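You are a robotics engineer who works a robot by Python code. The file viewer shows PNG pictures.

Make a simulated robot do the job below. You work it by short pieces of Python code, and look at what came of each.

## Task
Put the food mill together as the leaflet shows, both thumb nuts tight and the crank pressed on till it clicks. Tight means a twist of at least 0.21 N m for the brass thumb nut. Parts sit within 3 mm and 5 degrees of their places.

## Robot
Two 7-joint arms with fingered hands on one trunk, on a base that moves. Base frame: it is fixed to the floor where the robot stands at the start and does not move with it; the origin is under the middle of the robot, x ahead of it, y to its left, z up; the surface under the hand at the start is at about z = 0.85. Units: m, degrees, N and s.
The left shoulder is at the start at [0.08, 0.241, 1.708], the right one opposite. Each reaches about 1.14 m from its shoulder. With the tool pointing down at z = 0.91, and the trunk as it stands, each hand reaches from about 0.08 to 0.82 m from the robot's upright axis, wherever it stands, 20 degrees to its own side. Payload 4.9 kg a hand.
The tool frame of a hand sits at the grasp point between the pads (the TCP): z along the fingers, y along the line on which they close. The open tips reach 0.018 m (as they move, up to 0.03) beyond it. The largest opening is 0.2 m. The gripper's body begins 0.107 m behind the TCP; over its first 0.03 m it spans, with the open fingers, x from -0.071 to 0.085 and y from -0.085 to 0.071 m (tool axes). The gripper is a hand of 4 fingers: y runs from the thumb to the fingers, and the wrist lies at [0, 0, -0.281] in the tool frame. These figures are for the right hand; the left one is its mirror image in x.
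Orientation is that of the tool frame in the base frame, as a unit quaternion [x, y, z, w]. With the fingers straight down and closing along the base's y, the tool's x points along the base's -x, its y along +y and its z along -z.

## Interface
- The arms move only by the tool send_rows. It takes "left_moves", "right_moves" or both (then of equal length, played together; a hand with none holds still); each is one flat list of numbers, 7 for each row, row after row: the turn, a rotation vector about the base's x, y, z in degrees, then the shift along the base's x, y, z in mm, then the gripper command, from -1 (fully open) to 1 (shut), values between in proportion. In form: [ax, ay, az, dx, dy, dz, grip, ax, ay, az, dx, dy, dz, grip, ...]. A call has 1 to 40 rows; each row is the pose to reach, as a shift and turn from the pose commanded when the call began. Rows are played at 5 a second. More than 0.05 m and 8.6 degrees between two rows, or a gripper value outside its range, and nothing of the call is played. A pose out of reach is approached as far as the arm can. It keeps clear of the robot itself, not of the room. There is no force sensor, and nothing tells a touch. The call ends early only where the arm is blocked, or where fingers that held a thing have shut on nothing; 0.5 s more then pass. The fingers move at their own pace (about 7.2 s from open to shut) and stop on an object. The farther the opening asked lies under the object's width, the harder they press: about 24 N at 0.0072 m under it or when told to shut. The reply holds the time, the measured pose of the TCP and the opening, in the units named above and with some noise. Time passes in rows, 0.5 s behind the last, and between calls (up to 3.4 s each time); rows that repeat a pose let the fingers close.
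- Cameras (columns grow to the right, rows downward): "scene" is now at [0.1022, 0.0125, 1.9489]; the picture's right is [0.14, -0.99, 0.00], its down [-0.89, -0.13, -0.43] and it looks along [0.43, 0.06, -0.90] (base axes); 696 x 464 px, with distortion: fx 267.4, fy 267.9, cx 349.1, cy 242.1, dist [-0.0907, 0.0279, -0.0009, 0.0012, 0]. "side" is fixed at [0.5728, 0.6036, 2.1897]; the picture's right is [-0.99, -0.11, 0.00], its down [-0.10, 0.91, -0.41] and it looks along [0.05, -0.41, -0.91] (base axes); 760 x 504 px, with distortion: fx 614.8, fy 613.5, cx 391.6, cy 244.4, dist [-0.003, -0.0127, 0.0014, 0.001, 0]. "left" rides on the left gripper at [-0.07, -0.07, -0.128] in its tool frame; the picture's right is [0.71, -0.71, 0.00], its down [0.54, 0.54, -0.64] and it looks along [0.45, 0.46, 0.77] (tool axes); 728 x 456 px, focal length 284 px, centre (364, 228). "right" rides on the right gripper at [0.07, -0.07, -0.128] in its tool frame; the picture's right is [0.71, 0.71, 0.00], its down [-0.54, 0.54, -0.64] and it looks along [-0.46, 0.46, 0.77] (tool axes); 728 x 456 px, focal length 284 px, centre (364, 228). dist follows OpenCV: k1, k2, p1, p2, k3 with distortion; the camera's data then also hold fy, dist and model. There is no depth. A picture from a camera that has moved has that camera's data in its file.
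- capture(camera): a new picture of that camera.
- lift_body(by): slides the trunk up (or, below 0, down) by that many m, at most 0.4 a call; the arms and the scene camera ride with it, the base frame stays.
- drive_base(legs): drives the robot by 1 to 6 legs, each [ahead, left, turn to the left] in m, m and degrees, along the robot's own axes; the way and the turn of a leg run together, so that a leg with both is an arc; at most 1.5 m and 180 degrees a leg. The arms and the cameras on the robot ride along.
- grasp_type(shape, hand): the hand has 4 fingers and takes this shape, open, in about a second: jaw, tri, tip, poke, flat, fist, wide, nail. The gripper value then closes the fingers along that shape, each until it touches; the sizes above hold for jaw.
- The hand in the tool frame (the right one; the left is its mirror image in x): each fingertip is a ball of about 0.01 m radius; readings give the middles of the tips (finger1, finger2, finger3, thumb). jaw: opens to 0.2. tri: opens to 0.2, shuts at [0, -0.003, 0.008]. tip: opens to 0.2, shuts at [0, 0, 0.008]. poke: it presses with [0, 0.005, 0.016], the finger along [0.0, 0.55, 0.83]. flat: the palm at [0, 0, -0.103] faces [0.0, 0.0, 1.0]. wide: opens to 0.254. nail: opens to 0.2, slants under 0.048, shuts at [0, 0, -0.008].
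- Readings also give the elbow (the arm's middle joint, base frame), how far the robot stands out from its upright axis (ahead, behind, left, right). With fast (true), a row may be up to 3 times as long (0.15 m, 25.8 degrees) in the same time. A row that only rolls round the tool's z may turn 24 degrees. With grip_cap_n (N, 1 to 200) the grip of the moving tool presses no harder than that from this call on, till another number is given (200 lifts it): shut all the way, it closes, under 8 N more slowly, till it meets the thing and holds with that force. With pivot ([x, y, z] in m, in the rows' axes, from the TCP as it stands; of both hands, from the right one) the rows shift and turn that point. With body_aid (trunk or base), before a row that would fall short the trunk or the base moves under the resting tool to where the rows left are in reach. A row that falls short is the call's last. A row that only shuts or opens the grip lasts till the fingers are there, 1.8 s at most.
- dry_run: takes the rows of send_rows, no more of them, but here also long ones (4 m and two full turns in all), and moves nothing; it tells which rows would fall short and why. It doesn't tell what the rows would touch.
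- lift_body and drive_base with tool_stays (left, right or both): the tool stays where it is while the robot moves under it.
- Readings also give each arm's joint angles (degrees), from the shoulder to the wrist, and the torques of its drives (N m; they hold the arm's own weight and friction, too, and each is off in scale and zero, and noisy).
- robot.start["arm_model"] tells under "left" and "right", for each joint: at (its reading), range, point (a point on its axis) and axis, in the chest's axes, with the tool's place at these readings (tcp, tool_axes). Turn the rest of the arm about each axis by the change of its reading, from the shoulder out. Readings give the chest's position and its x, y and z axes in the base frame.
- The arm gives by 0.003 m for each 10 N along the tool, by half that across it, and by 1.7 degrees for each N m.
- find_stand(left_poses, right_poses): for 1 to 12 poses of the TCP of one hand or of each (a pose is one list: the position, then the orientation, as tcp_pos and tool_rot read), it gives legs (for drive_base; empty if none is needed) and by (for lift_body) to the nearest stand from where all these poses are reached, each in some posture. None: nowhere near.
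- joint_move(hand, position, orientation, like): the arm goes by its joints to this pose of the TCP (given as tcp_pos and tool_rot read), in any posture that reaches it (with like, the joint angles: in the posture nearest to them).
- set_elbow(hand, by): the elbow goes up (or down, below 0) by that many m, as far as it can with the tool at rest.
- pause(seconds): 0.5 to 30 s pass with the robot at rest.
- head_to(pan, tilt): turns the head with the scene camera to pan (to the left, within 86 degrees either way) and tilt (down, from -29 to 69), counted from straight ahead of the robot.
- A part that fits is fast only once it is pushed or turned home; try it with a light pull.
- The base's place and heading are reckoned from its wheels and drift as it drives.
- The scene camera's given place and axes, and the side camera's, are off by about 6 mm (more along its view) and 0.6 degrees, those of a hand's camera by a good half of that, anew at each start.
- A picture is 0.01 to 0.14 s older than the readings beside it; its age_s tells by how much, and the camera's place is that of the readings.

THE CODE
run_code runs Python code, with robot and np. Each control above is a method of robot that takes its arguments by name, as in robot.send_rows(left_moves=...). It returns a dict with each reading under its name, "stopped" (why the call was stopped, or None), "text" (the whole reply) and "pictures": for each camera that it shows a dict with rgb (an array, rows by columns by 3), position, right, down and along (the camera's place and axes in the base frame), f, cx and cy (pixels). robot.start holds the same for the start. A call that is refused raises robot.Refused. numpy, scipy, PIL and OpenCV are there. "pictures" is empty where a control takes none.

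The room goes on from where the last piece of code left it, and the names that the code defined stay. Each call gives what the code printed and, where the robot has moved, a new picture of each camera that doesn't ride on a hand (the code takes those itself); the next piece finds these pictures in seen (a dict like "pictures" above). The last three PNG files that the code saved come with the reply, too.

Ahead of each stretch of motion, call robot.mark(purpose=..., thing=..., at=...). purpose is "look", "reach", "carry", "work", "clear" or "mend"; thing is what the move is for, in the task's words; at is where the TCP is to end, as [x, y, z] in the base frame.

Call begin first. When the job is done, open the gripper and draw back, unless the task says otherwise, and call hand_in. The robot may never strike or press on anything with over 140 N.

Request:
begin()

```text
The code runs in /workdir/runs/start0.
clock: 0.0
left_tcp_pos: [0.3645, 0.8321, 1.2042]
left_tool_rot: [0.0, 1.0, 0.0, -0.001]
left_width: 0.1998
left_shape: jaw
left_fingertips: [[-0.1104, 0.0004, 0.008], [0.0001, 0.1097, 0.008], [0.1101, 0.0003, 0.0079], [-0.0006, -0.1094, 0.0075]]
left_joint angles: [21.1, 62.5, 87.1, 85.7, -62.2, -90.5, -15.9]
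left_joint torques: [0.43, 21.8, -14.2, 8.54, -0.02, -0.22, 0.27]
left_elbow: [0.4379, 0.4193, 1.5027]
right_tcp_pos: [0.6956, -0.1774, 1.1778]
right_tool_rot: [0.0, 1.0, 0.0, -0.001]
right_width: 0.1997
right_shape: jaw
right_fingertips: [[0.1088, -0.0002, 0.0084], [-0.0001, 0.1086, 0.0081], [-0.1084, -0.0009, 0.0078], [-0.0004, -0.1108, 0.0078]]
right_joint angles: [19.3, 28.0, -34.9, 91.4, 17.0, -113.8, -70.6]
right_joint torques: [0.37, 37.78, 6.7, 18.01, 0.04, 0.08, -0.06]
right_elbow: [0.3139, -0.2971, 1.327]
trunk travel left (down, up): [-0.726, 0.114]
robot x, y, heading: [-0.001, -0.002, -0.2]
stands out: [0.815, 0.3, 0.953, 0.369]
chest position: [0.0074, 0.0023, 1.7069]
chest axes: [[1.0, 0.0, -0.0043], [0.0, 1.0, -0.0017], [0.0043, 0.0017, 1.0]]
head pan, tilt: [8.1, 64.0]
at 0 s; pictures: scene, side
```

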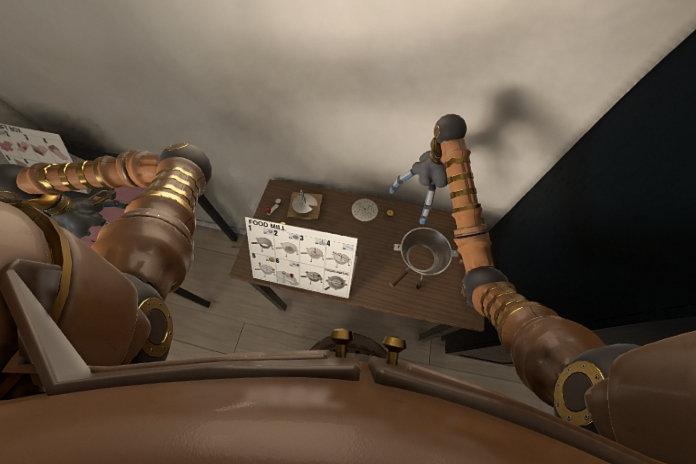

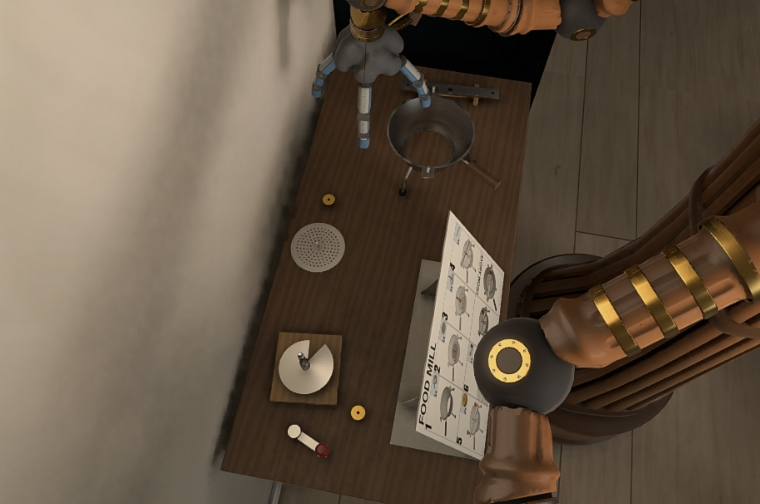

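```python
from PIL import Image
import cv2, json
print(robot.start.keys())
print(robot.start['pictures']['scene'].keys())
def save(p,name,crop=None,s=1):
    im=p['rgb'] if isinstance(p,dict) else p
    im=np.asarray(im).astype(np.uint8)
    if crop: im=im[crop[1]:crop[3],crop[0]:crop[2]]
    if s!=1: im=cv2.resize(im,None,fx=s,fy=s,interpolation=cv2.INTER_CUBIC)
    Image.fromarray(im).save(name)
P0=robot.start['pictures']
save(P0['scene'],'a.png',(235,205,365,305),8)
r=robot.capture(camera='right'); save(r['pictures']['right'],'b.png')
l=robot.capture(camera='left'); save(l['pictures']['left'],'c.png')
for k,v in r['pictures']['right'].items():
    if k!='rgb': print(k,v)
print(robot.start['arm_model'])
```

```text
dict_keys(['stopped', 'text', 'clock', 'left_tcp_pos', 'left_tool_rot', 'left_width', 'left_shape', 'left_fingertips', 'left_joint angles', 'left_joint torques', 'left_elbow', 'right_tcp_pos', 'right_tool_rot', 'right_width', 'right_shape', 'right_fingertips', 'right_joint angles', 'right_joint torques', 'right_elbow', 'trunk travel left (down, up)', 'robot x, y, heading', 'stands out', 'chest position', 'chest axes', 'head pan, tilt', 'pictures', 'arm_model'])
dict_keys(['position', 'right', 'down', 'along', 'f', 'cx', 'cy', 'fy', 'dist', 'model', 'age_s', 'rgb'])
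position [ 0.625  -0.2457  1.3061]
right [-7.071e-01  7.071e-01  5.000e-04]
down [0.5426 0.542  0.6417]
along [ 0.4535  0.454  -0.767 ]
f 284.4
cx 364.0
cy 228.0
age_s 0.035
{'left': {'at': [21.07, 62.48, 87.12, 85.66, -62.15, -90.55, -15.9], 'range': [[-107.0, 107.0], [-66.0, 124.0], [-147.0, 147.0], [2.0, 147.0], [-164.0, 164.0], [-115.0, 115.0], [-172.0, 172.0]], 'point': [[0.0722, 0.2378, 0.1112], [0.0727, 0.238, 0.0009], [0.184, 0.2808, -0.0606], [0.4297, 0.4198, -0.2021], [0.4288, 0.5571, -0.2198], [0.3519, 0.8271, -0.217], [0.3525, 0.8273, -0.287]], 'axis': [[-0.0043, -0.0017, 1.0], [0.3595, -0.9331, -0.0001], [-0.8295, -0.3196, 0.4579], [0.4448, 0.1175, 0.8879], [0.2738, -0.9617, -0.0099], [0.9618, 0.2738, 0.008], [-0.0076, -0.0025, 1.0]], 'slides': [False, False, False, False, False, False, False], 'tcp': [0.3541, 0.8278, -0.4977], 'tool_axes': [[-1.0, 0.0002, -0.0076], [0.0002, 1.0, 0.0025], [0.0076, 0.0025, -1.0]]}, 'right': {'at': [19.35, 27.96, -34.92, 91.39, 17.04, -113.76, -70.61], 'range': [[-107.0, 107.0], [-66.0, 124.0], [-147.0, 147.0], [2.0, 147.0], [-164.0, 164.0], [-115.0, 115.0], [-172.0, 172.0]], 'point': [[0.0722, -0.2441, 0.1104], [0.0727, -0.2439, 0.0], [0.1325, -0.2646, -0.1182], [0.3083, -0.3003, -0.3781], [0.4413, -0.2663, -0.3601], [0.6827, -0.1812, -0.245], [0.6833, -0.1811, -0.315]], 'axis': [[0.0043, 0.0017, -1.0], [-0.3313, -0.9435, -0.0031], [0.4461, -0.1538, -0.8817], [0.2043, -0.9416, 0.2676], [0.8602, 0.3032, 0.41], [0.3322, -0.9432, 0.0004], [0.0075, 0.0022, -1.0]], 'slides': [False, False, False, False, False, False, False], 'tcp': [0.6848, -0.1806, -0.5257], 'tool_axes': [[-1.0, -0.0002, -0.0075], [-0.0003, 1.0, 0.0022], [0.0075, 0.0022, -1.0]]}}
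at 0 s; pictures: a.png, b.png, c.png
```

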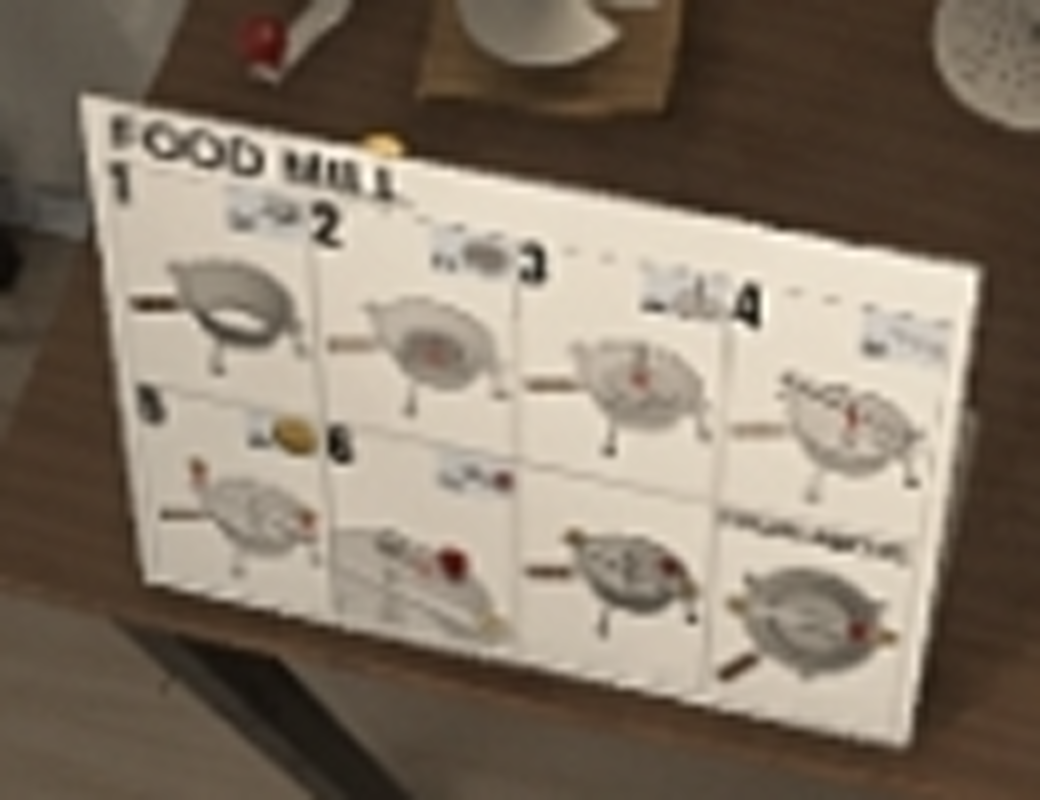

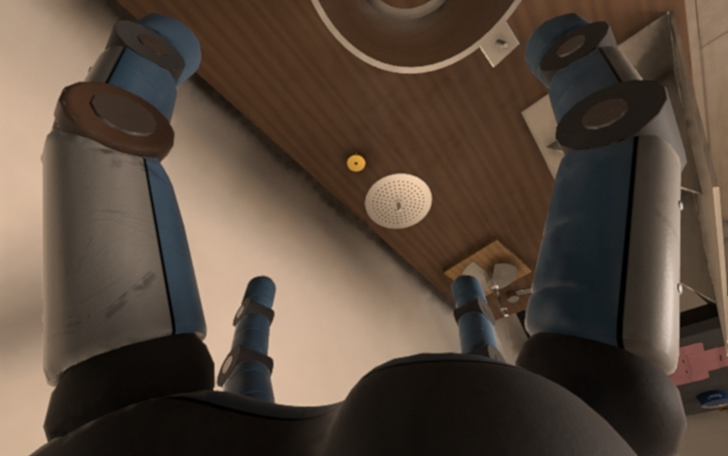

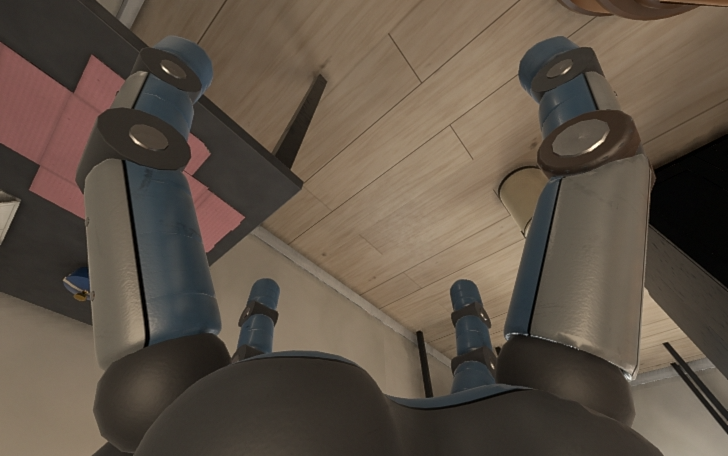

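```python
def avg(cam,n=8):
    ps=[robot.capture(camera=cam)['pictures'][cam] for _ in range(n)]
    p=dict(ps[-1]); p['rgb']=np.mean([q['rgb'].astype(float) for q in ps],0)
    for k in ('position','right','down','along'): p[k]=np.mean([q[k] for q in ps],0)
    return p
S0=avg('side'); H0=avg('scene')
def save(p,name,crop=None,s=1,g=1.0):
    im=p['rgb'] if isinstance(p,dict) else p
    im=np.asarray(im).astype(np.float32)
    if crop: im=im[crop[1]:crop[3],crop[0]:crop[2]]
    if s!=1: im=cv2.resize(im,None,fx=s,fy=s,interpolation=cv2.INTER_CUBIC)
    im=255*(np.clip(im,0,255)/255)**g
    Image.fromarray(im.astype(np.uint8)).save(name)
save(S0,'a.png',(370,65,520,210),7,0.6)
save(S0,'b.png',(260,315,390,470),6,0.7)
im=S0['rgb'][200:470,405:515]
save(np.rot90(im,-1).copy(),'c.png',None,5)
```

```text
at 0 s; pictures: a.png, b.png, c.png
```

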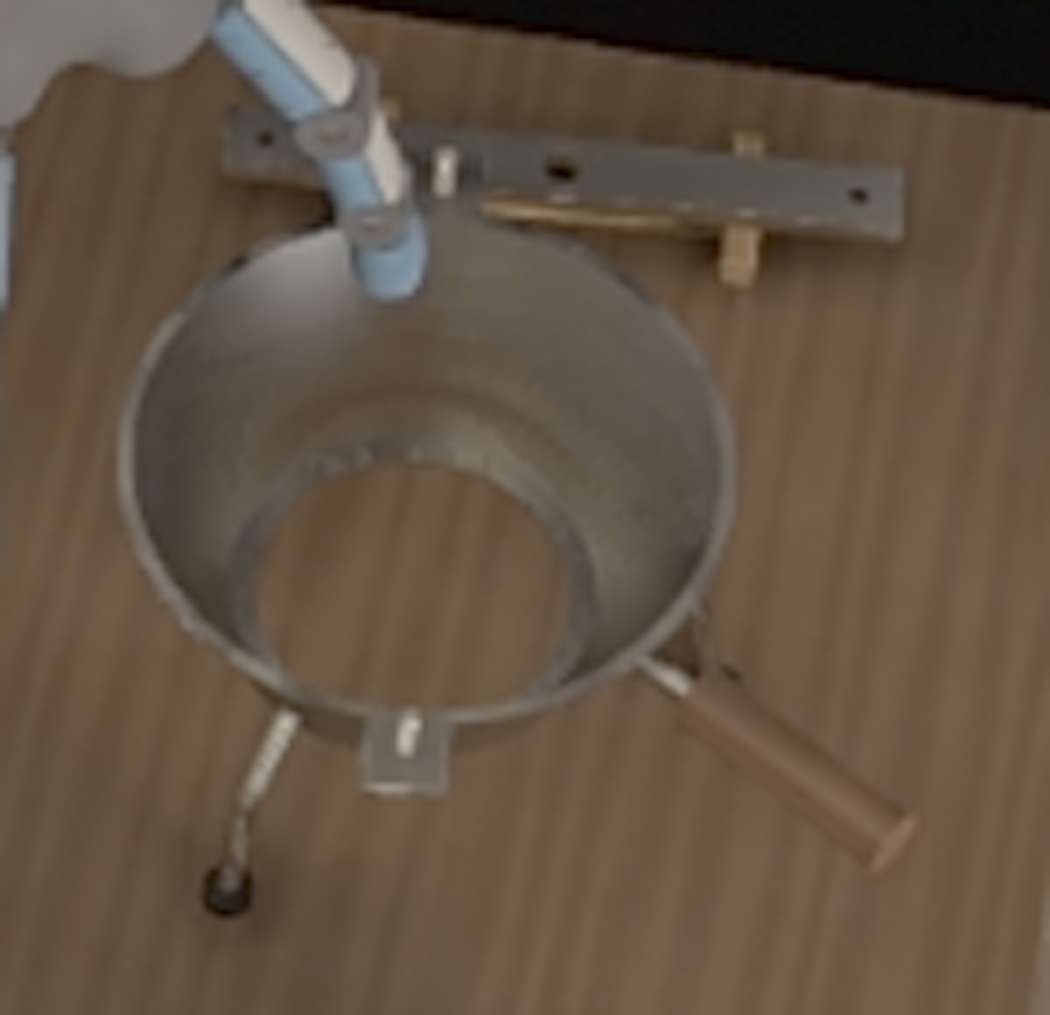

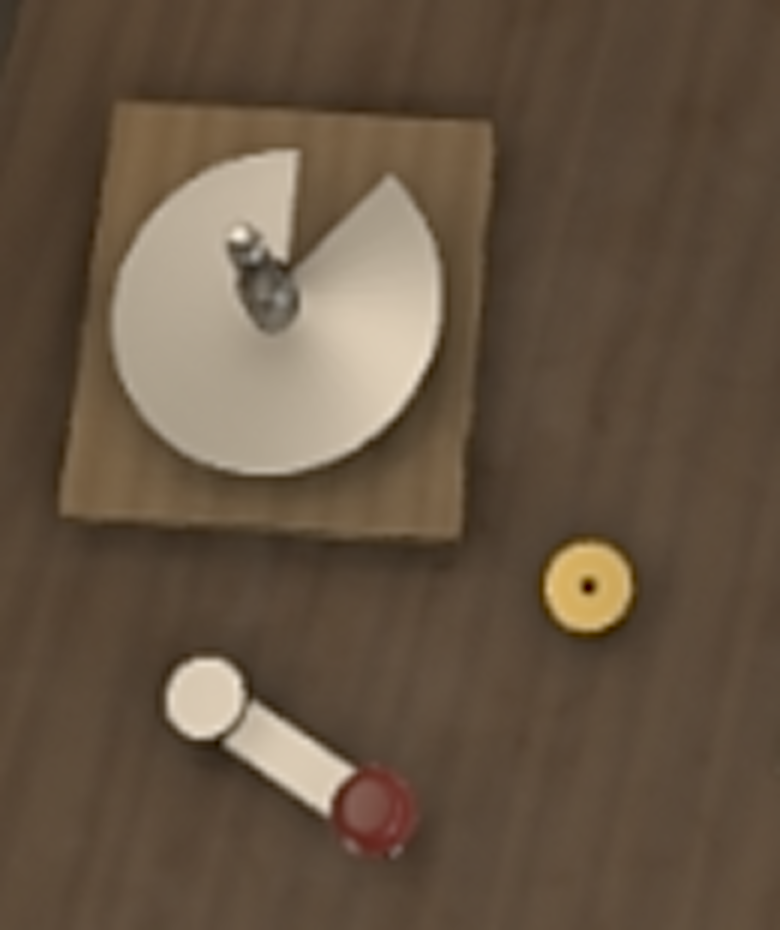

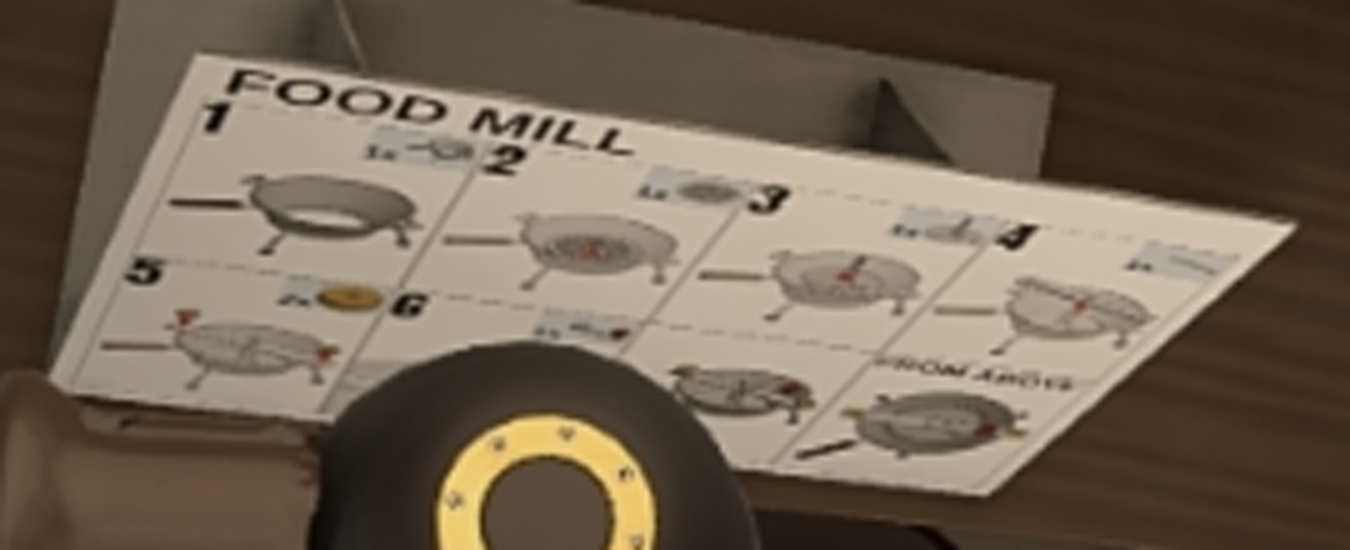

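```python
from scipy.spatial.transform import Rotation as Rot
def KD(p):
    K=np.array([[p['f'],0,p['cx']],[0,p.get('fy',p['f']),p['cy']],[0,0,1.]])
    D=np.array(p.get('dist',[0,0,0,0,0]),float)
    return K,D
def CR(p):
    M=np.array([p['right'],p['down'],p['along']],float)
    U,_,Vt=np.linalg.svd(M); return U@Vt
def ray(p,uv):
    K,D=KD(p)
    n=cv2.undistortPointsIter(np.array([[uv]],float),K,D,None,None,(cv2.TERM_CRITERIA_COUNT|cv2.TERM_CRITERIA_EPS,50,1e-9))[0,0]
    d=CR(p).T@np.array([n[0],n[1],1.]); return np.array(p['position'],float),d/np.linalg.norm(d)
def onz(p,uv,z):
    o,d=ray(p,uv); return o+d*(z-o[2])/d[2]
def proj(p,X):
    K,D=KD(p); X=np.atleast_2d(np.array(X,float))
    Xc=(X-np.array(p['position']))@CR(p).T
    uv,_=cv2.projectPoints(Xc,np.zeros(3),np.zeros(3),K,D); return uv[:,0]
def tri(*obs):
    A=np.zeros((3,3));b=np.zeros(3);rs=[]
    for p,uv in obs:
        o,d=ray(p,uv);M=np.eye(3)-np.outer(d,d);A+=M;b+=M@o;rs.append((o,M))
    X=np.linalg.solve(A,b); return X,[round(1000*np.linalg.norm(M@(X-o)),1) for o,M in rs]
np.set_printoptions(precision=4,suppress=True,linewidth=160)
R0=avg('right')
save(H0,'a.png',(380,195,480,300),9,0.6)
save(H0,'b.png',(255,175,405,235),8,0.7)
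save(R0,'c.png',(300,0,560,330),3,0.8)
```

```text
at 0 s; pictures: a.png, b.png, c.png
```

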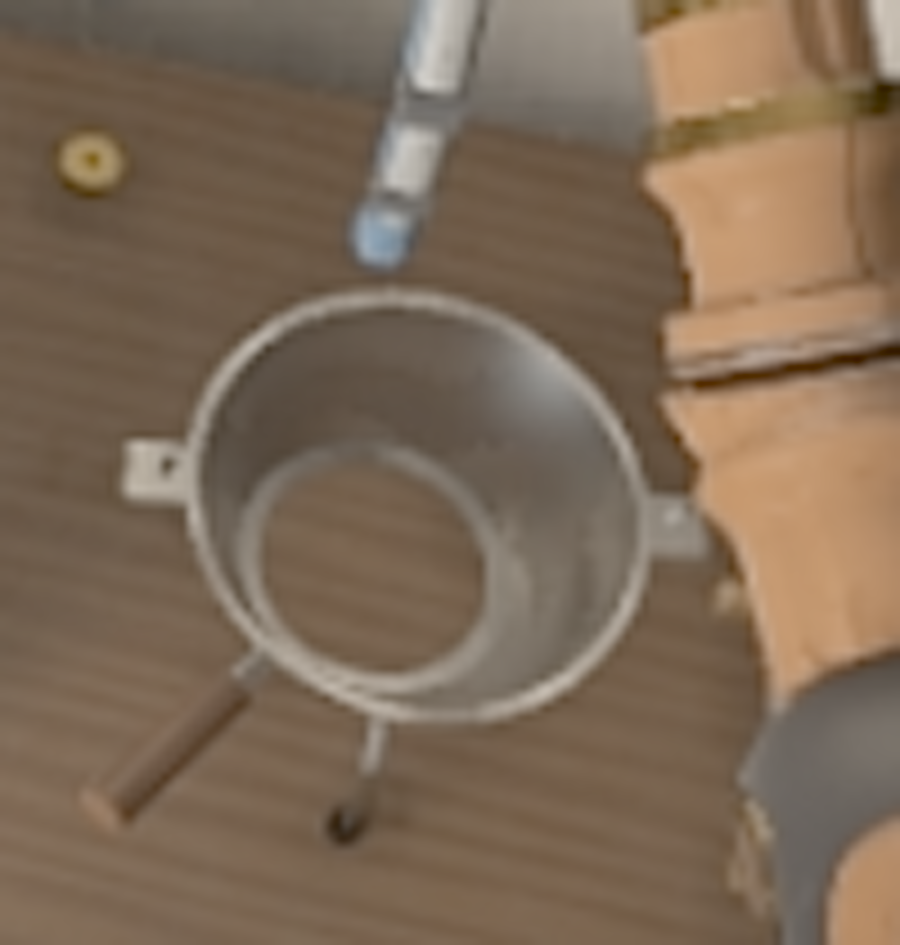

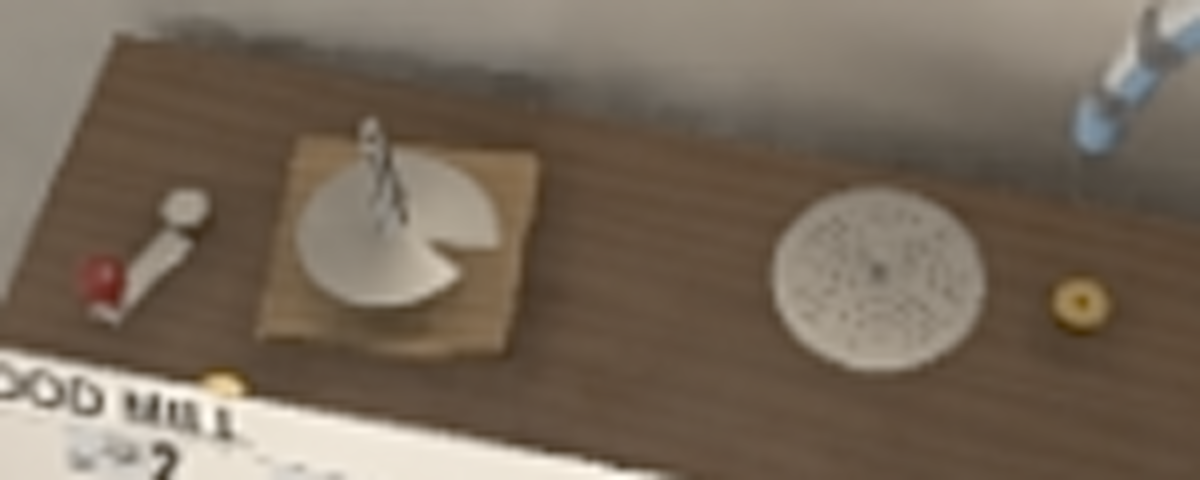

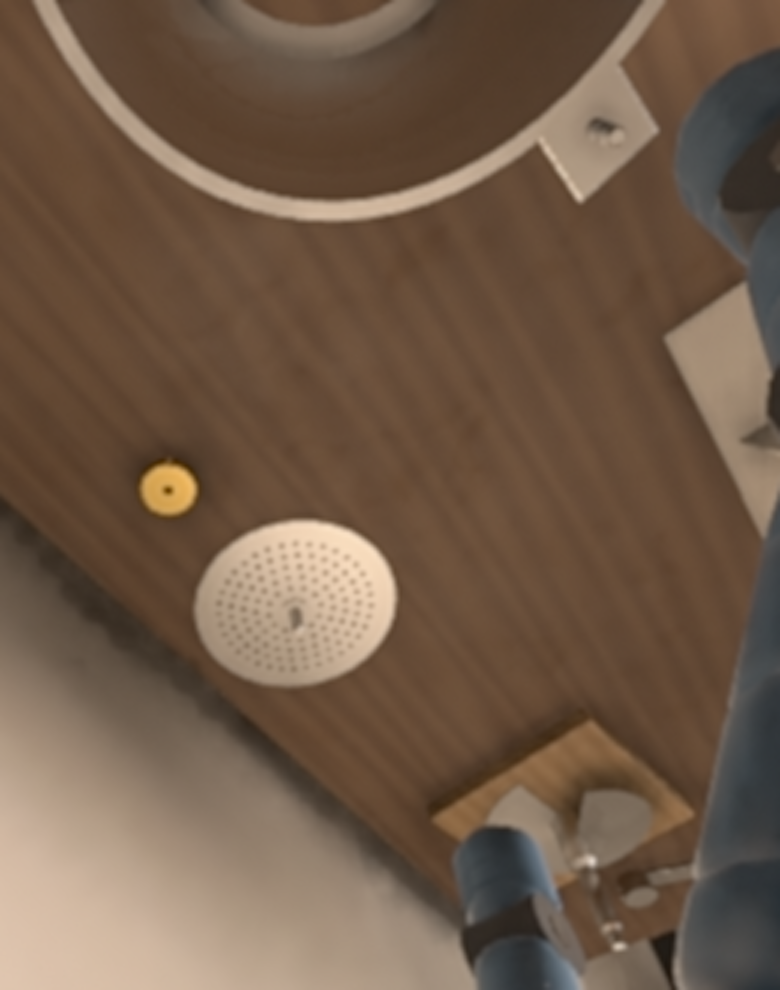

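```python
def px(c,s,u,v): return (c[0]+(u+.5)/s-.5,c[1]+(v+.5)/s-.5)
sa=lambda u,v:(S0,px((370,65),7,u,v)); sb=lambda u,v:(S0,px((260,315),6,u,v))
ha=lambda u,v:(H0,px((380,195),9,u,v)); hb=lambda u,v:(H0,px((255,175),8,u,v)); rc=lambda u,v:(R0,px((300,0),3,u,v))
save(S0,'a.png',(280,185,360,280),10,0.7)
print('nut1',tri((S0,(328.5,199.5)),hb(1081,302),rc(168,489)))
print('nut1 h+s',tri((S0,(328.5,199.5)),hb(1081,302)))
print('nut2',tri(sb(588,585),hb(224,386)))
print('studL top',tri(sa(410,718),ha(168,457),rc(614,135)))
print('studR top',tri(sa(446,152),ha(678,512)))
print('tab c1',tri(sa(364,790),ha(127,440),rc(582,201)))
print('tab c2',tri(sa(444,793),ha(124,497),rc(658,130)))
print('shaft top',tri(sb(240,235),hb(370,125),rc(617,945)))
print('crank hub',tri(sb(205,697),hb(185,206),rc(641,895)))
print('crank knob',tri(sb(372,808),hb(100,276)))
print('block c',tri(sb(116,101),hb(540,155),rc(432,818)))
print('block c',tri(sb(493,123),hb(505,345),rc(590,720)))
print('block c',tri(sb(461,540),hb(258,332),rc(693,815)))
print('handle end',tri(sa(893,843),ha(105,808)))
print('foot',tri(sa(725,685),ha(344,822)), onz(*sa(228,890),0.86))
print('leaf TL',tri((S0,(415.5,430)),(H0,(245,216.5))))
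print('leaf TR',tri((S0,(450,210)),(H0,(357.5,238))))
print('leaf BR',tri((S0,(504,272)),(H0,(348.5,298))))
print('table',tri((S0,(221,469)),(H0,(269,179))), onz(S0,(532,83),0.85),onz(H0,(484,331),0.85),onz(H0,(230,276),0.85))
for z in (0.86,0.88):
  print('bar',[onz(*sa(*q),z) for q in [(265,138),(562,170),(858,195)]])
print('disc',[onz(S0,q,0.852) for q in [(290.5,247),(345,247)]])
print('rim',[onz(*sa(*q),0.99) for q in [(118,460),(735,470)]])
```

```text
nut1 (array([ 0.804 , -0.0903,  0.8579]), [np.float64(5.0), np.float64(6.5), np.float64(7.8)])
nut1 h+s (array([ 0.804 , -0.0861,  0.868 ]), [np.float64(3.2), np.float64(3.2)])
nut2 (array([0.6678, 0.4054, 0.8758]), [np.float64(1.6), np.float64(1.6)])
studL top (array([ 0.5676, -0.1235,  1.0013]), [np.float64(5.7), np.float64(6.8), np.float64(7.8)])
studR top (array([ 0.5772, -0.3445,  1.0035]), [np.float64(6.2), np.float64(6.2)])
tab c1 (array([ 0.5808, -0.1066,  0.9833]), [np.float64(4.8), np.float64(6.4), np.float64(8.1)])
tab c2 (array([ 0.5539, -0.1078,  0.9837]), [np.float64(5.9), np.float64(6.8), np.float64(8.4)])
shaft top (array([0.7873, 0.3243, 0.9754]), [np.float64(4.2), np.float64(5.4), np.float64(7.0)])
crank hub (array([0.7905, 0.4599, 0.8635]), [np.float64(4.6), np.float64(6.2), np.float64(8.5)])
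crank knob (array([0.7263, 0.4908, 0.8892]), [np.float64(2.2), np.float64(2.2)])
block c (array([0.8615, 0.2525, 0.8598]), [np.float64(5.0), np.float64(4.8), np.float64(7.9)])
block c (array([0.7215, 0.2451, 0.8615]), [np.float64(4.4), np.float64(7.0), np.float64(9.0)])
block c (array([0.7122, 0.3953, 0.8596]), [np.float64(2.9), np.float64(5.1), np.float64(6.4)])
handle end (array([ 0.4134, -0.1048,  0.9854]), [np.float64(2.3), np.float64(2.3)])
foot (array([ 0.4601, -0.2309,  0.8688]), [np.float64(3.3), np.float64(3.3)]) [ 0.6304 -0.1352  0.86  ]
leaf TL (array([0.5483, 0.4613, 1.1179]), [np.float64(0.5), np.float64(0.5)])
leaf TR (array([0.5204, 0.0402, 1.1183]), [np.float64(2.0), np.float64(2.0)])
leaf BR (array([0.371 , 0.0507, 0.8579]), [np.float64(2.0), np.float64(2.0)])
table (array([0.9293, 0.5495, 0.8526]), [np.float64(2.5), np.float64(2.5)]) [ 0.3167 -0.5159  0.85  ] [ 0.3098 -0.5091  0.85  ] [0.3899 0.5797 0.85  ]
bar [array([ 0.6513, -0.4654,  0.86  ]), array([ 0.5368, -0.463 ,  0.86  ]), array([ 0.4238, -0.4639,  0.86  ])]
bar [array([ 0.6501, -0.4493,  0.88  ]), array([ 0.5374, -0.4469,  0.88  ]), array([ 0.426 , -0.4478,  0.88  ])]
disc [array([0.8791, 0.04  , 0.852 ]), array([0.7501, 0.0254, 0.852 ])]
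rim [array([ 0.6787, -0.222 ,  0.99  ]), array([ 0.4739, -0.2412,  0.99  ])]
at 0 s; pictures: a.png
```

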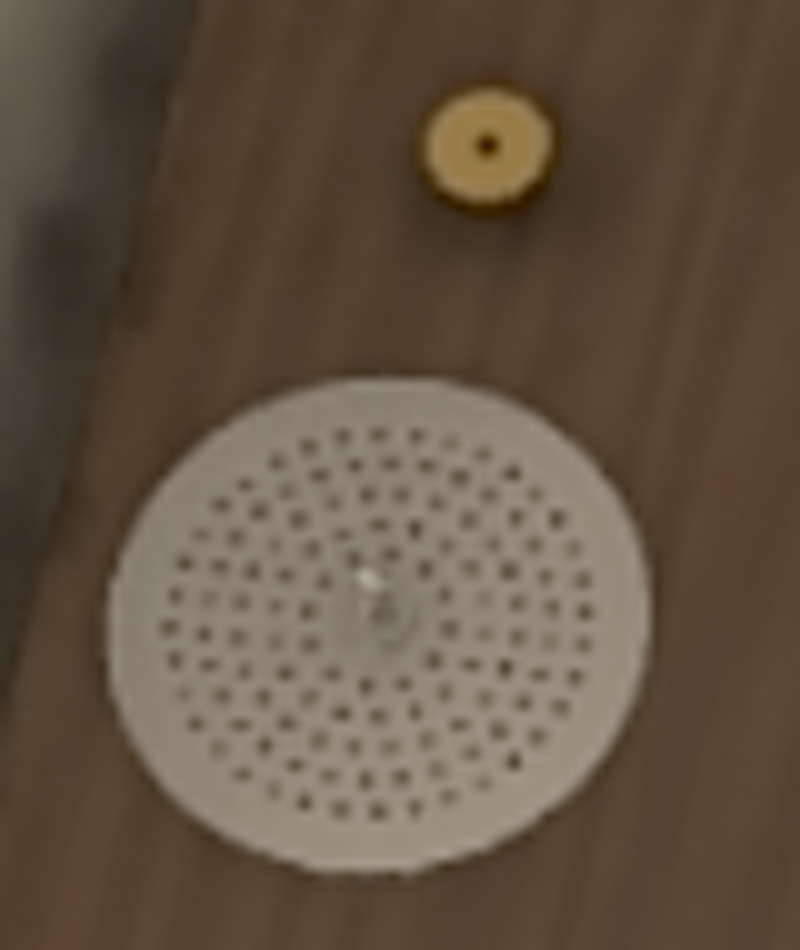

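```python
save(H0,'a.png',(400,0,696,464),2.5,0.4)
save(S0,'b.png',(300,0,700,200),3,0.4)
save(H0,'c.png',(150,160,460,380),3.5,0.6)
print([onz(H0,q,0) for q in [(197,224),(236,236),(445,353),(510,366)]])
print([onz(S0,q,0) for q in [(535,90),(558,40)]])
```

```text
[array([1.0174, 1.4663, 0.    ]), array([0.9549, 1.0829, 0.    ]), array([ 0.2872, -0.6305,  0.    ]), array([ 0.2541, -1.0839,  0.    ])]
[array([ 0.1404, -1.189 ,  0.    ]), array([ 0.0401, -1.4881,  0.    ])]
at 0 s; pictures: a.png, b.png, c.png
```

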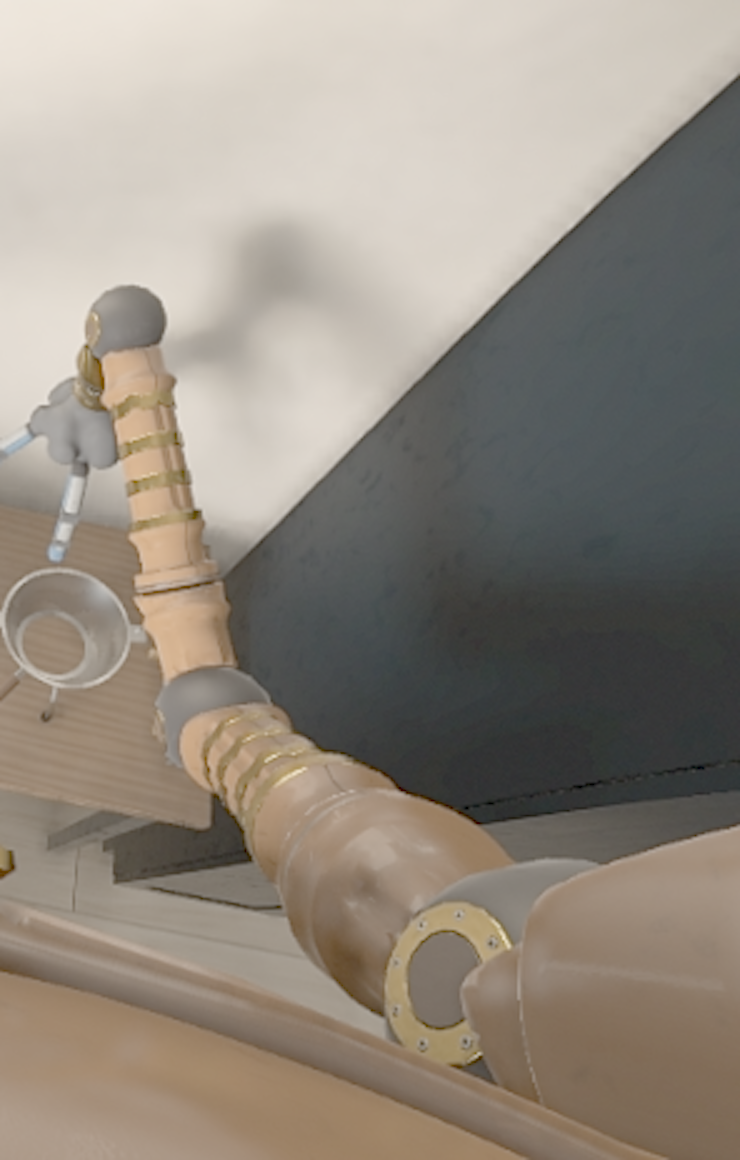

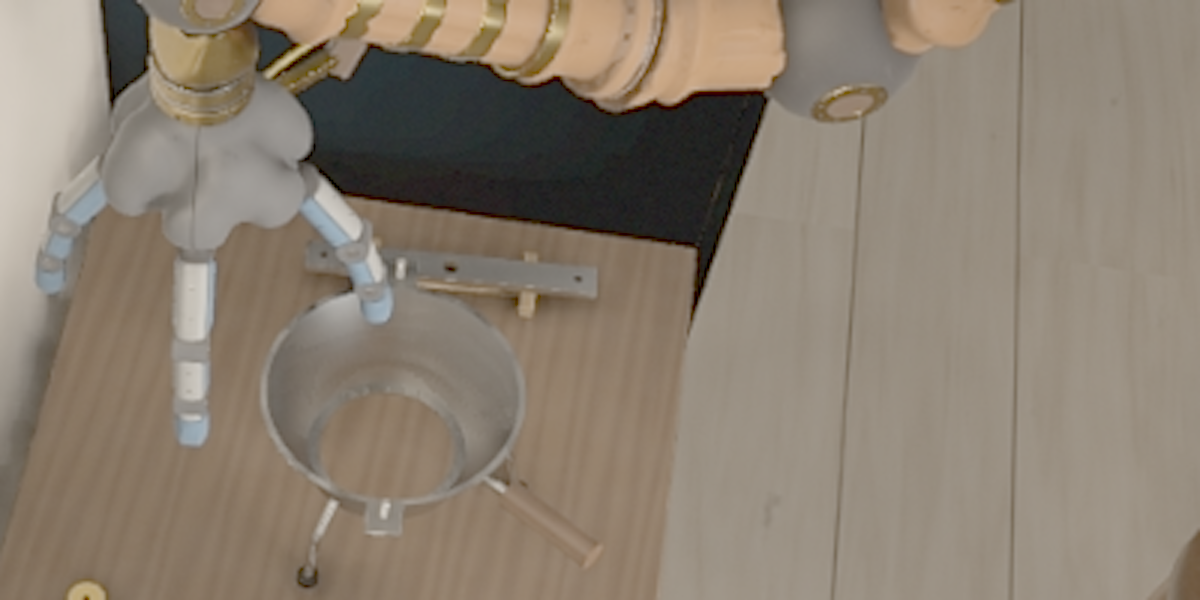

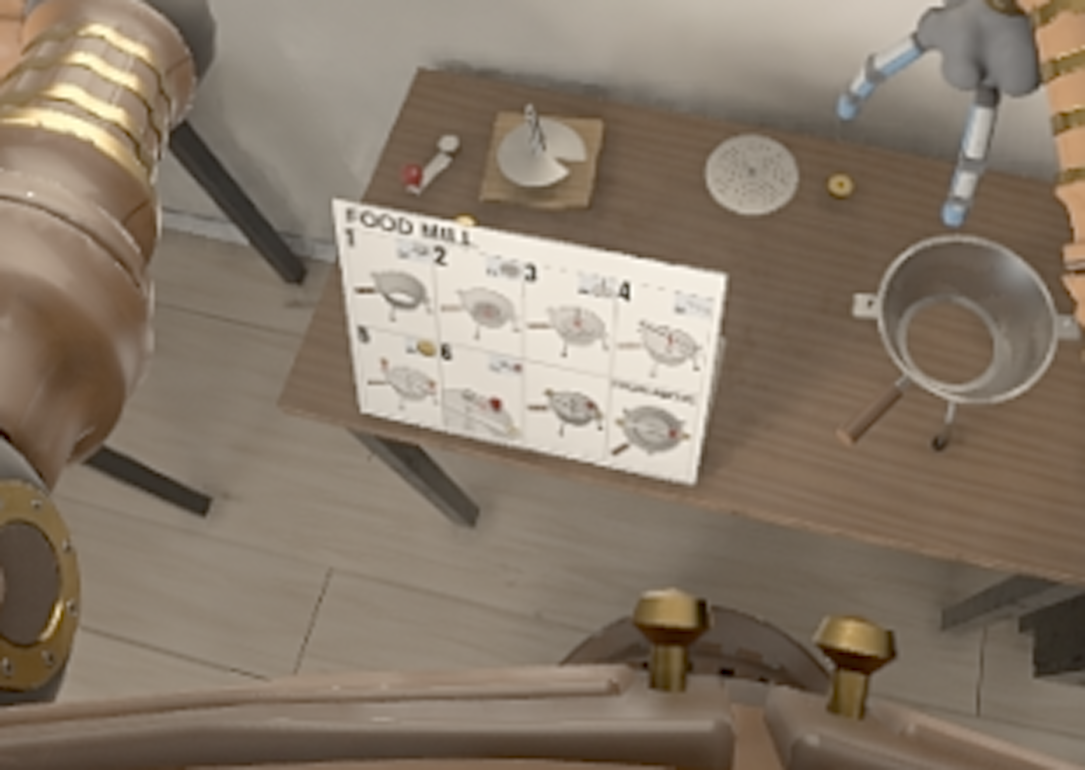

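```python
print('back edge',[onz(S0,q,0.85) for q in [(221,469),(288,245),(320,125)]])
print('back edge H',[onz(*hb(*q),0.85) for q in [(115,35),(700,140),(1190,222)]])
print('back edge R',[onz(R0,q,0.85) for q in [(200,75),(300,166),(450,305)]])
def line2(p,uv):
    o,d=ray(p,uv); return o[:2],d[:2]
for a in [(500,222),(690,35)]:
    o1,d1=line2(H0,a);o2,d2=line2(S0,(335.5,20))
    t=np.linalg.solve(np.array([d1,-d2]).T,o2-o1);print('corner',o1+t[0]*d1)
print('floor line',[onz(H0,px((150,160),3.5,*q),0) for q in [(165,228),(330,260)]])
AM=robot.start['arm_model']
def fk(hand,q,chest=None,axes=None):
    m=AM[hand];R=np.eye(3);t=np.zeros(3);pts=[]
    for i in range(7):
        p=np.array(m['point'][i]);a=np.array(m['axis'][i]);a=a/np.linalg.norm(a)
        pts.append(R@p+t)
        Ri=Rot.from_rotvec(a*np.radians(q[i]-m['at'][i])).as_matrix()
        t=R@(p-Ri@p)+t;R=R@Ri
    tcp=R@np.array(m['tcp'])+t;Rt=R@np.array(m['tool_axes']).T
    C=np.array(axes).T if axes is not None else np.eye(3)
    c=np.array(chest) if chest is not None else np.zeros(3)
    return C@tcp+c,C@Rt,np.array(pts)@C.T+c
st=robot.start
print(fk('right',st['right_joint angles'],st['chest position'],st['chest axes']))
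RD=Rot.from_quat([0,1,0,0])
def down(yaw): return Rot.from_euler('z',yaw,degrees=True)*RD
def pose(p,R): return list(map(float,p))+list(map(float,R.as_quat()))
print(robot.find_stand(right_poses=[pose([0.815,0.03,0.87],down(-45)),pose([0.572,-0.234,0.92],down(-45)),pose([0.572,-0.234,1.15],down(-45)),pose([0.537,-0.45,0.88],down(0))],
  left_poses=[pose([0.787,0.324,0.94],down(-135)),pose([0.572,-0.234,0.98],down(-135)),pose([0.572,-0.234,1.15],down(-135)),pose([0.79,0.46,0.865],down(-135)),pose([0.668,0.405,0.865],down(-135))])['text'])
```

```text
back edge [array([0.9319, 0.5477, 0.85  ]), array([0.8865, 0.0346, 0.85  ]), array([ 0.866 , -0.3154,  0.85  ])]
back edge H [array([0.9294, 0.5525, 0.85  ]), array([0.8981, 0.1606, 0.85  ]), array([ 0.8806, -0.1482,  0.85  ])]
back edge R [array([ 0.8584, -0.3463,  0.85  ]), array([ 0.8736, -0.1568,  0.85  ]), array([0.9223, 0.3808, 0.85  ])]
corner [ 0.8752 -0.6575]
corner [ 0.8748 -0.6558]
floor line [array([1.0098, 1.4651, 0.    ]), array([0.9831, 1.0217, 0.    ])]
(array([ 0.6902, -0.1791,  1.1791]), array([[-1.    , -0.0004,  0.0036],
       [-0.0004,  1.    , -0.0004],
       [-0.0036, -0.0004, -1.    ]]), array([[ 0.0801, -0.2416,  1.8174],
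       [ 0.0801, -0.2416,  1.707 ],
       [ 0.1395, -0.2625,  1.5886],
       [ 0.3144, -0.2985,  1.3282],
       [ 0.4474, -0.2644,  1.3456],
       [ 0.6892, -0.179 ,  1.4598],
       [ 0.6895, -0.1791,  1.3898]]))
legs: [[0.15, 0.0, 0.0]]
by: -0.5
at 0 s; pictures: scene, side
```

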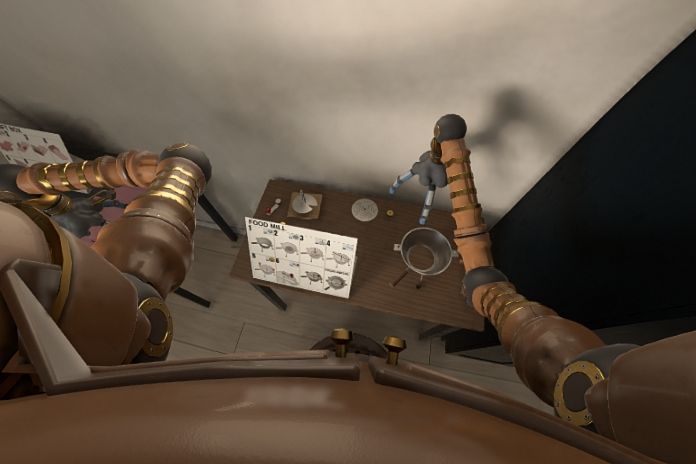

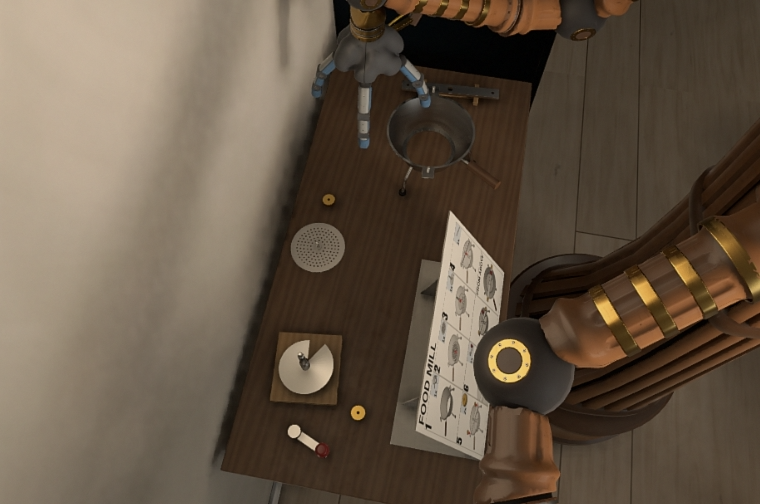

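```python
from scipy.optimize import least_squares
def ik(hand,p,R,chest,q0,axes=None,w=1e-5):
    rg=np.array(AM[hand]['range']);q0=np.clip(q0,rg[:,0]+3.1,rg[:,1]-3.1)
    def f(q):
        t,Rt,_=fk(hand,q,chest,axes)
        return np.r_[t-p,0.3*Rot.from_matrix(Rt@R.as_matrix().T).as_rotvec(),w*(q-q0)]
    s=least_squares(f,q0,bounds=(rg[:,0]+3,rg[:,1]-3),max_nfev=60)
    return s.x,np.linalg.norm(s.fun[:6])
KP={'right':[('disc',[0.815,0.03,0.87],-45),('disc up',[0.80,0.0,1.06],-45),('bowl',[0.572,-0.234,0.92],-45),('over',[0.572,-0.234,1.1],-45),('bar',[0.537,-0.45,0.88],0),('nutR',[0.577,-0.345,1.02],0),('nutL',[0.567,-0.123,1.02],0),('blade',[0.787,0.324,0.95],-45),('nut2',[0.668,0.405,0.865],-45),('crank',[0.79,0.46,0.865],-45)],
'left':[('blade',[0.787,0.324,0.94],-135),('blade up',[0.77,0.1,1.13],-135),('bowl',[0.572,-0.234,0.98],-135),('over',[0.572,-0.234,1.13],-135),('crank',[0.79,0.46,0.865],-135),('nut2',[0.668,0.405,0.865],-90)]}
for dx,dz in [(0,-0.3),(0.1,-0.15),(0.1,-0.25)]:
    print('stand',dx,dz)
    ch=np.array(st['chest position'])+[dx,0,dz]
    for h in KP:
        for n,p,y in KP[h]:
            q,e=ik(h,np.array(p),down(y),ch,np.array(st[h+'_joint angles']))
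            print('  ',h,n,round(e,3),q.round(0),fk(h,q,ch)[2][3].round(2))
```

```text
stand 0 -0.3
   right disc 0.0 [-11.  51. -23.  46.  18. -95. -17.] [ 0.44 -0.15  1.16]
   right disc up 0.0 [   4.   61.  -46.   67.   42. -112.   -4.] [ 0.49 -0.24  1.21]
   right bowl 0.0 [  61.   41.  -85.  115.   45. -112.   -2.] [ 0.26 -0.48  1.07]
   right over 0.0 [  55.   66.  -78.  122.   75. -112.   17.] [ 0.35 -0.56  1.24]
   right bar 0.0 [  85.   33.  -81.  110.   36. -112.  -81.] [ 0.14 -0.49  1.04]
   right nutR 0.0 [  68.   56.  -81.  117.   62. -112.  -49.] [ 0.26 -0.57  1.16]
   right nutL 0.0 [  43.   56.  -82.  118.   62. -112.  -23.] [ 0.38 -0.47  1.16]
   right blade 0.043 [-36.  74. -32.  11.  30. -78.  -3.] [0.42 0.03 1.32]
   right nut2 0.036 [-44.  69. -48.  11.  45. -72.   7.] [0.37 0.08 1.27]
   right crank 0.127 [-41.  70. -46.  11.  42. -63.   4.] [0.39 0.06 1.28]
   left blade 0.0 [ -27.   56.   67.   74.  -51. -100.  -82.] [0.44 0.1  1.18]
   left blade up 0.0 [ -46.   71.   64.   82.  -66. -111.  -72.] [ 0.4  -0.04  1.28]
   left bowl 0.0 [-85.  70.  85.  83. -69. -93. -42.] [ 0.16 -0.17  1.26]
   left over 0.0 [-85.  82.  81.  87. -81. -99. -46.] [ 0.16 -0.2   1.35]
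   left crank 0.0 [-11.  57.  69.  59. -51. -89. -87.] [0.46 0.21 1.18]
   left nut2 0.0 [-32.  50.  83.  91. -50. -96. -54.] [0.4  0.09 1.13]
stand 0.1 -0.15
   right disc 0.0 [ -9.  35. -28.  55.  16. -87. -13.] [ 0.46 -0.18  1.21]
   right disc up 0.0 [   3.   37.  -39.   83.   24. -112.   -7.] [ 0.48 -0.23  1.22]
   right bowl 0.0 [  27.   -8.  -25.  116.   -4. -109.  -48.] [ 0.17 -0.21  1.11]
   right over 0.006 [ 104.  -46.  -81.  132.  -51. -112.  -96.] [0.3  0.06 1.24]
   right bar 0.0 [  38.   -5.   -7.  108.   -1. -103. -121.] [ 0.19 -0.24  1.11]
   right nutR 0.021 [ 104.  -26.  -74.  125.  -28. -112. -134.] [ 0.26 -0.07  1.15]
   right nutL 0.0 [  82.  -33.  -78.  124.  -35. -112. -111.] [ 0.19 -0.    1.18]
   right blade 0.021 [-39.  64. -44.  11.  41. -70.   2.] [0.49 0.04 1.39]
   right nut2 0.034 [-48.  59. -53.  11.  48. -62.  13.] [0.42 0.08 1.35]
   right crank 0.12 [-44.  61. -52.  11.  46. -55.   9.] [0.45 0.06 1.36]
   left blade 0.0 [-36.  37.  71.  83. -35. -96. -80.] [0.43 0.11 1.21]
   left blade up 0.0 [-62.  66.  86.  99. -66. -97. -79.] [ 0.41 -0.1   1.38]
   left bowl 0.0 [-96.  69. 105.  87. -69. -75. -42.] [ 0.18 -0.17  1.38]
   left over 0.0 [-98.  73.  92.  97. -72. -90. -44.] [ 0.16 -0.19  1.42]
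   left crank 0.0 [-16.  41.  72.  66. -39. -83. -90.] [0.48 0.19 1.23]
   left nut2 0.0 [-41.  45. 103.  92. -44. -82. -60.] [0.44 0.07 1.23]
stand 0.1 -0.25
   right disc 0.0 [  -8.   35.  -27.   69.   15. -101.  -12.] [ 0.46 -0.19  1.11]
   right disc up 0.0 [  15.   54.  -61.   88.   50. -112.   10.] [ 0.55 -0.3   1.21]
   right bowl 0.0 [  96.  -33.  -75.  126.  -35. -112.  -83.] [ 0.25 -0.01  1.08]
   right over 0.037 [ 104.  -56.  -90.  140.  -66. -111. -103.] [0.31 0.11 1.21]
   right bar 0.016 [ 104.  -13.  -66.  120.  -13. -112. -134.] [ 0.24 -0.17  1.02]
   right nutR 0.063 [ 104.  -35.  -78.  136.  -41. -112. -142.] [ 0.28 -0.01  1.09]
   right nutL 0.0 [  53.   50.  -95.  131.   56. -112.  -17.] [ 0.42 -0.49  1.17]
   right blade 0.0 [-39.  65. -24.  22.  22. -85.   2.] [0.5  0.03 1.3 ]
   right nut2 0.003 [-49.  65. -43.  11.  40. -73.  12.] [0.43 0.09 1.3 ]
   right crank 0.089 [-45.  67. -53.  11.  49. -63.   9.] [0.46 0.08 1.3 ]
   left blade 0.0 [ -38.   46.   74.   92.  -45. -103.  -87.] [0.47 0.07 1.16]
   left blade up 0.0 [ -60.   68.   76.  102.  -71. -107.  -81.] [ 0.42 -0.1   1.3 ]
   left bowl 0.0 [-97.  77. 102.  94. -76. -80. -45.] [ 0.17 -0.19  1.35]
   left over 0.0 [-98.  77.  84. 100. -78. -98. -46.] [ 0.16 -0.2   1.36]
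   left crank 0.0 [-19.  42.  68.  78. -39. -96. -92.] [0.49 0.18 1.14]
   left nut2 0.0 [-42.  47.  98. 103. -47. -93. -62.] [0.45 0.05 1.15]
at 0 s; pictures: none, as the robot has not moved
```

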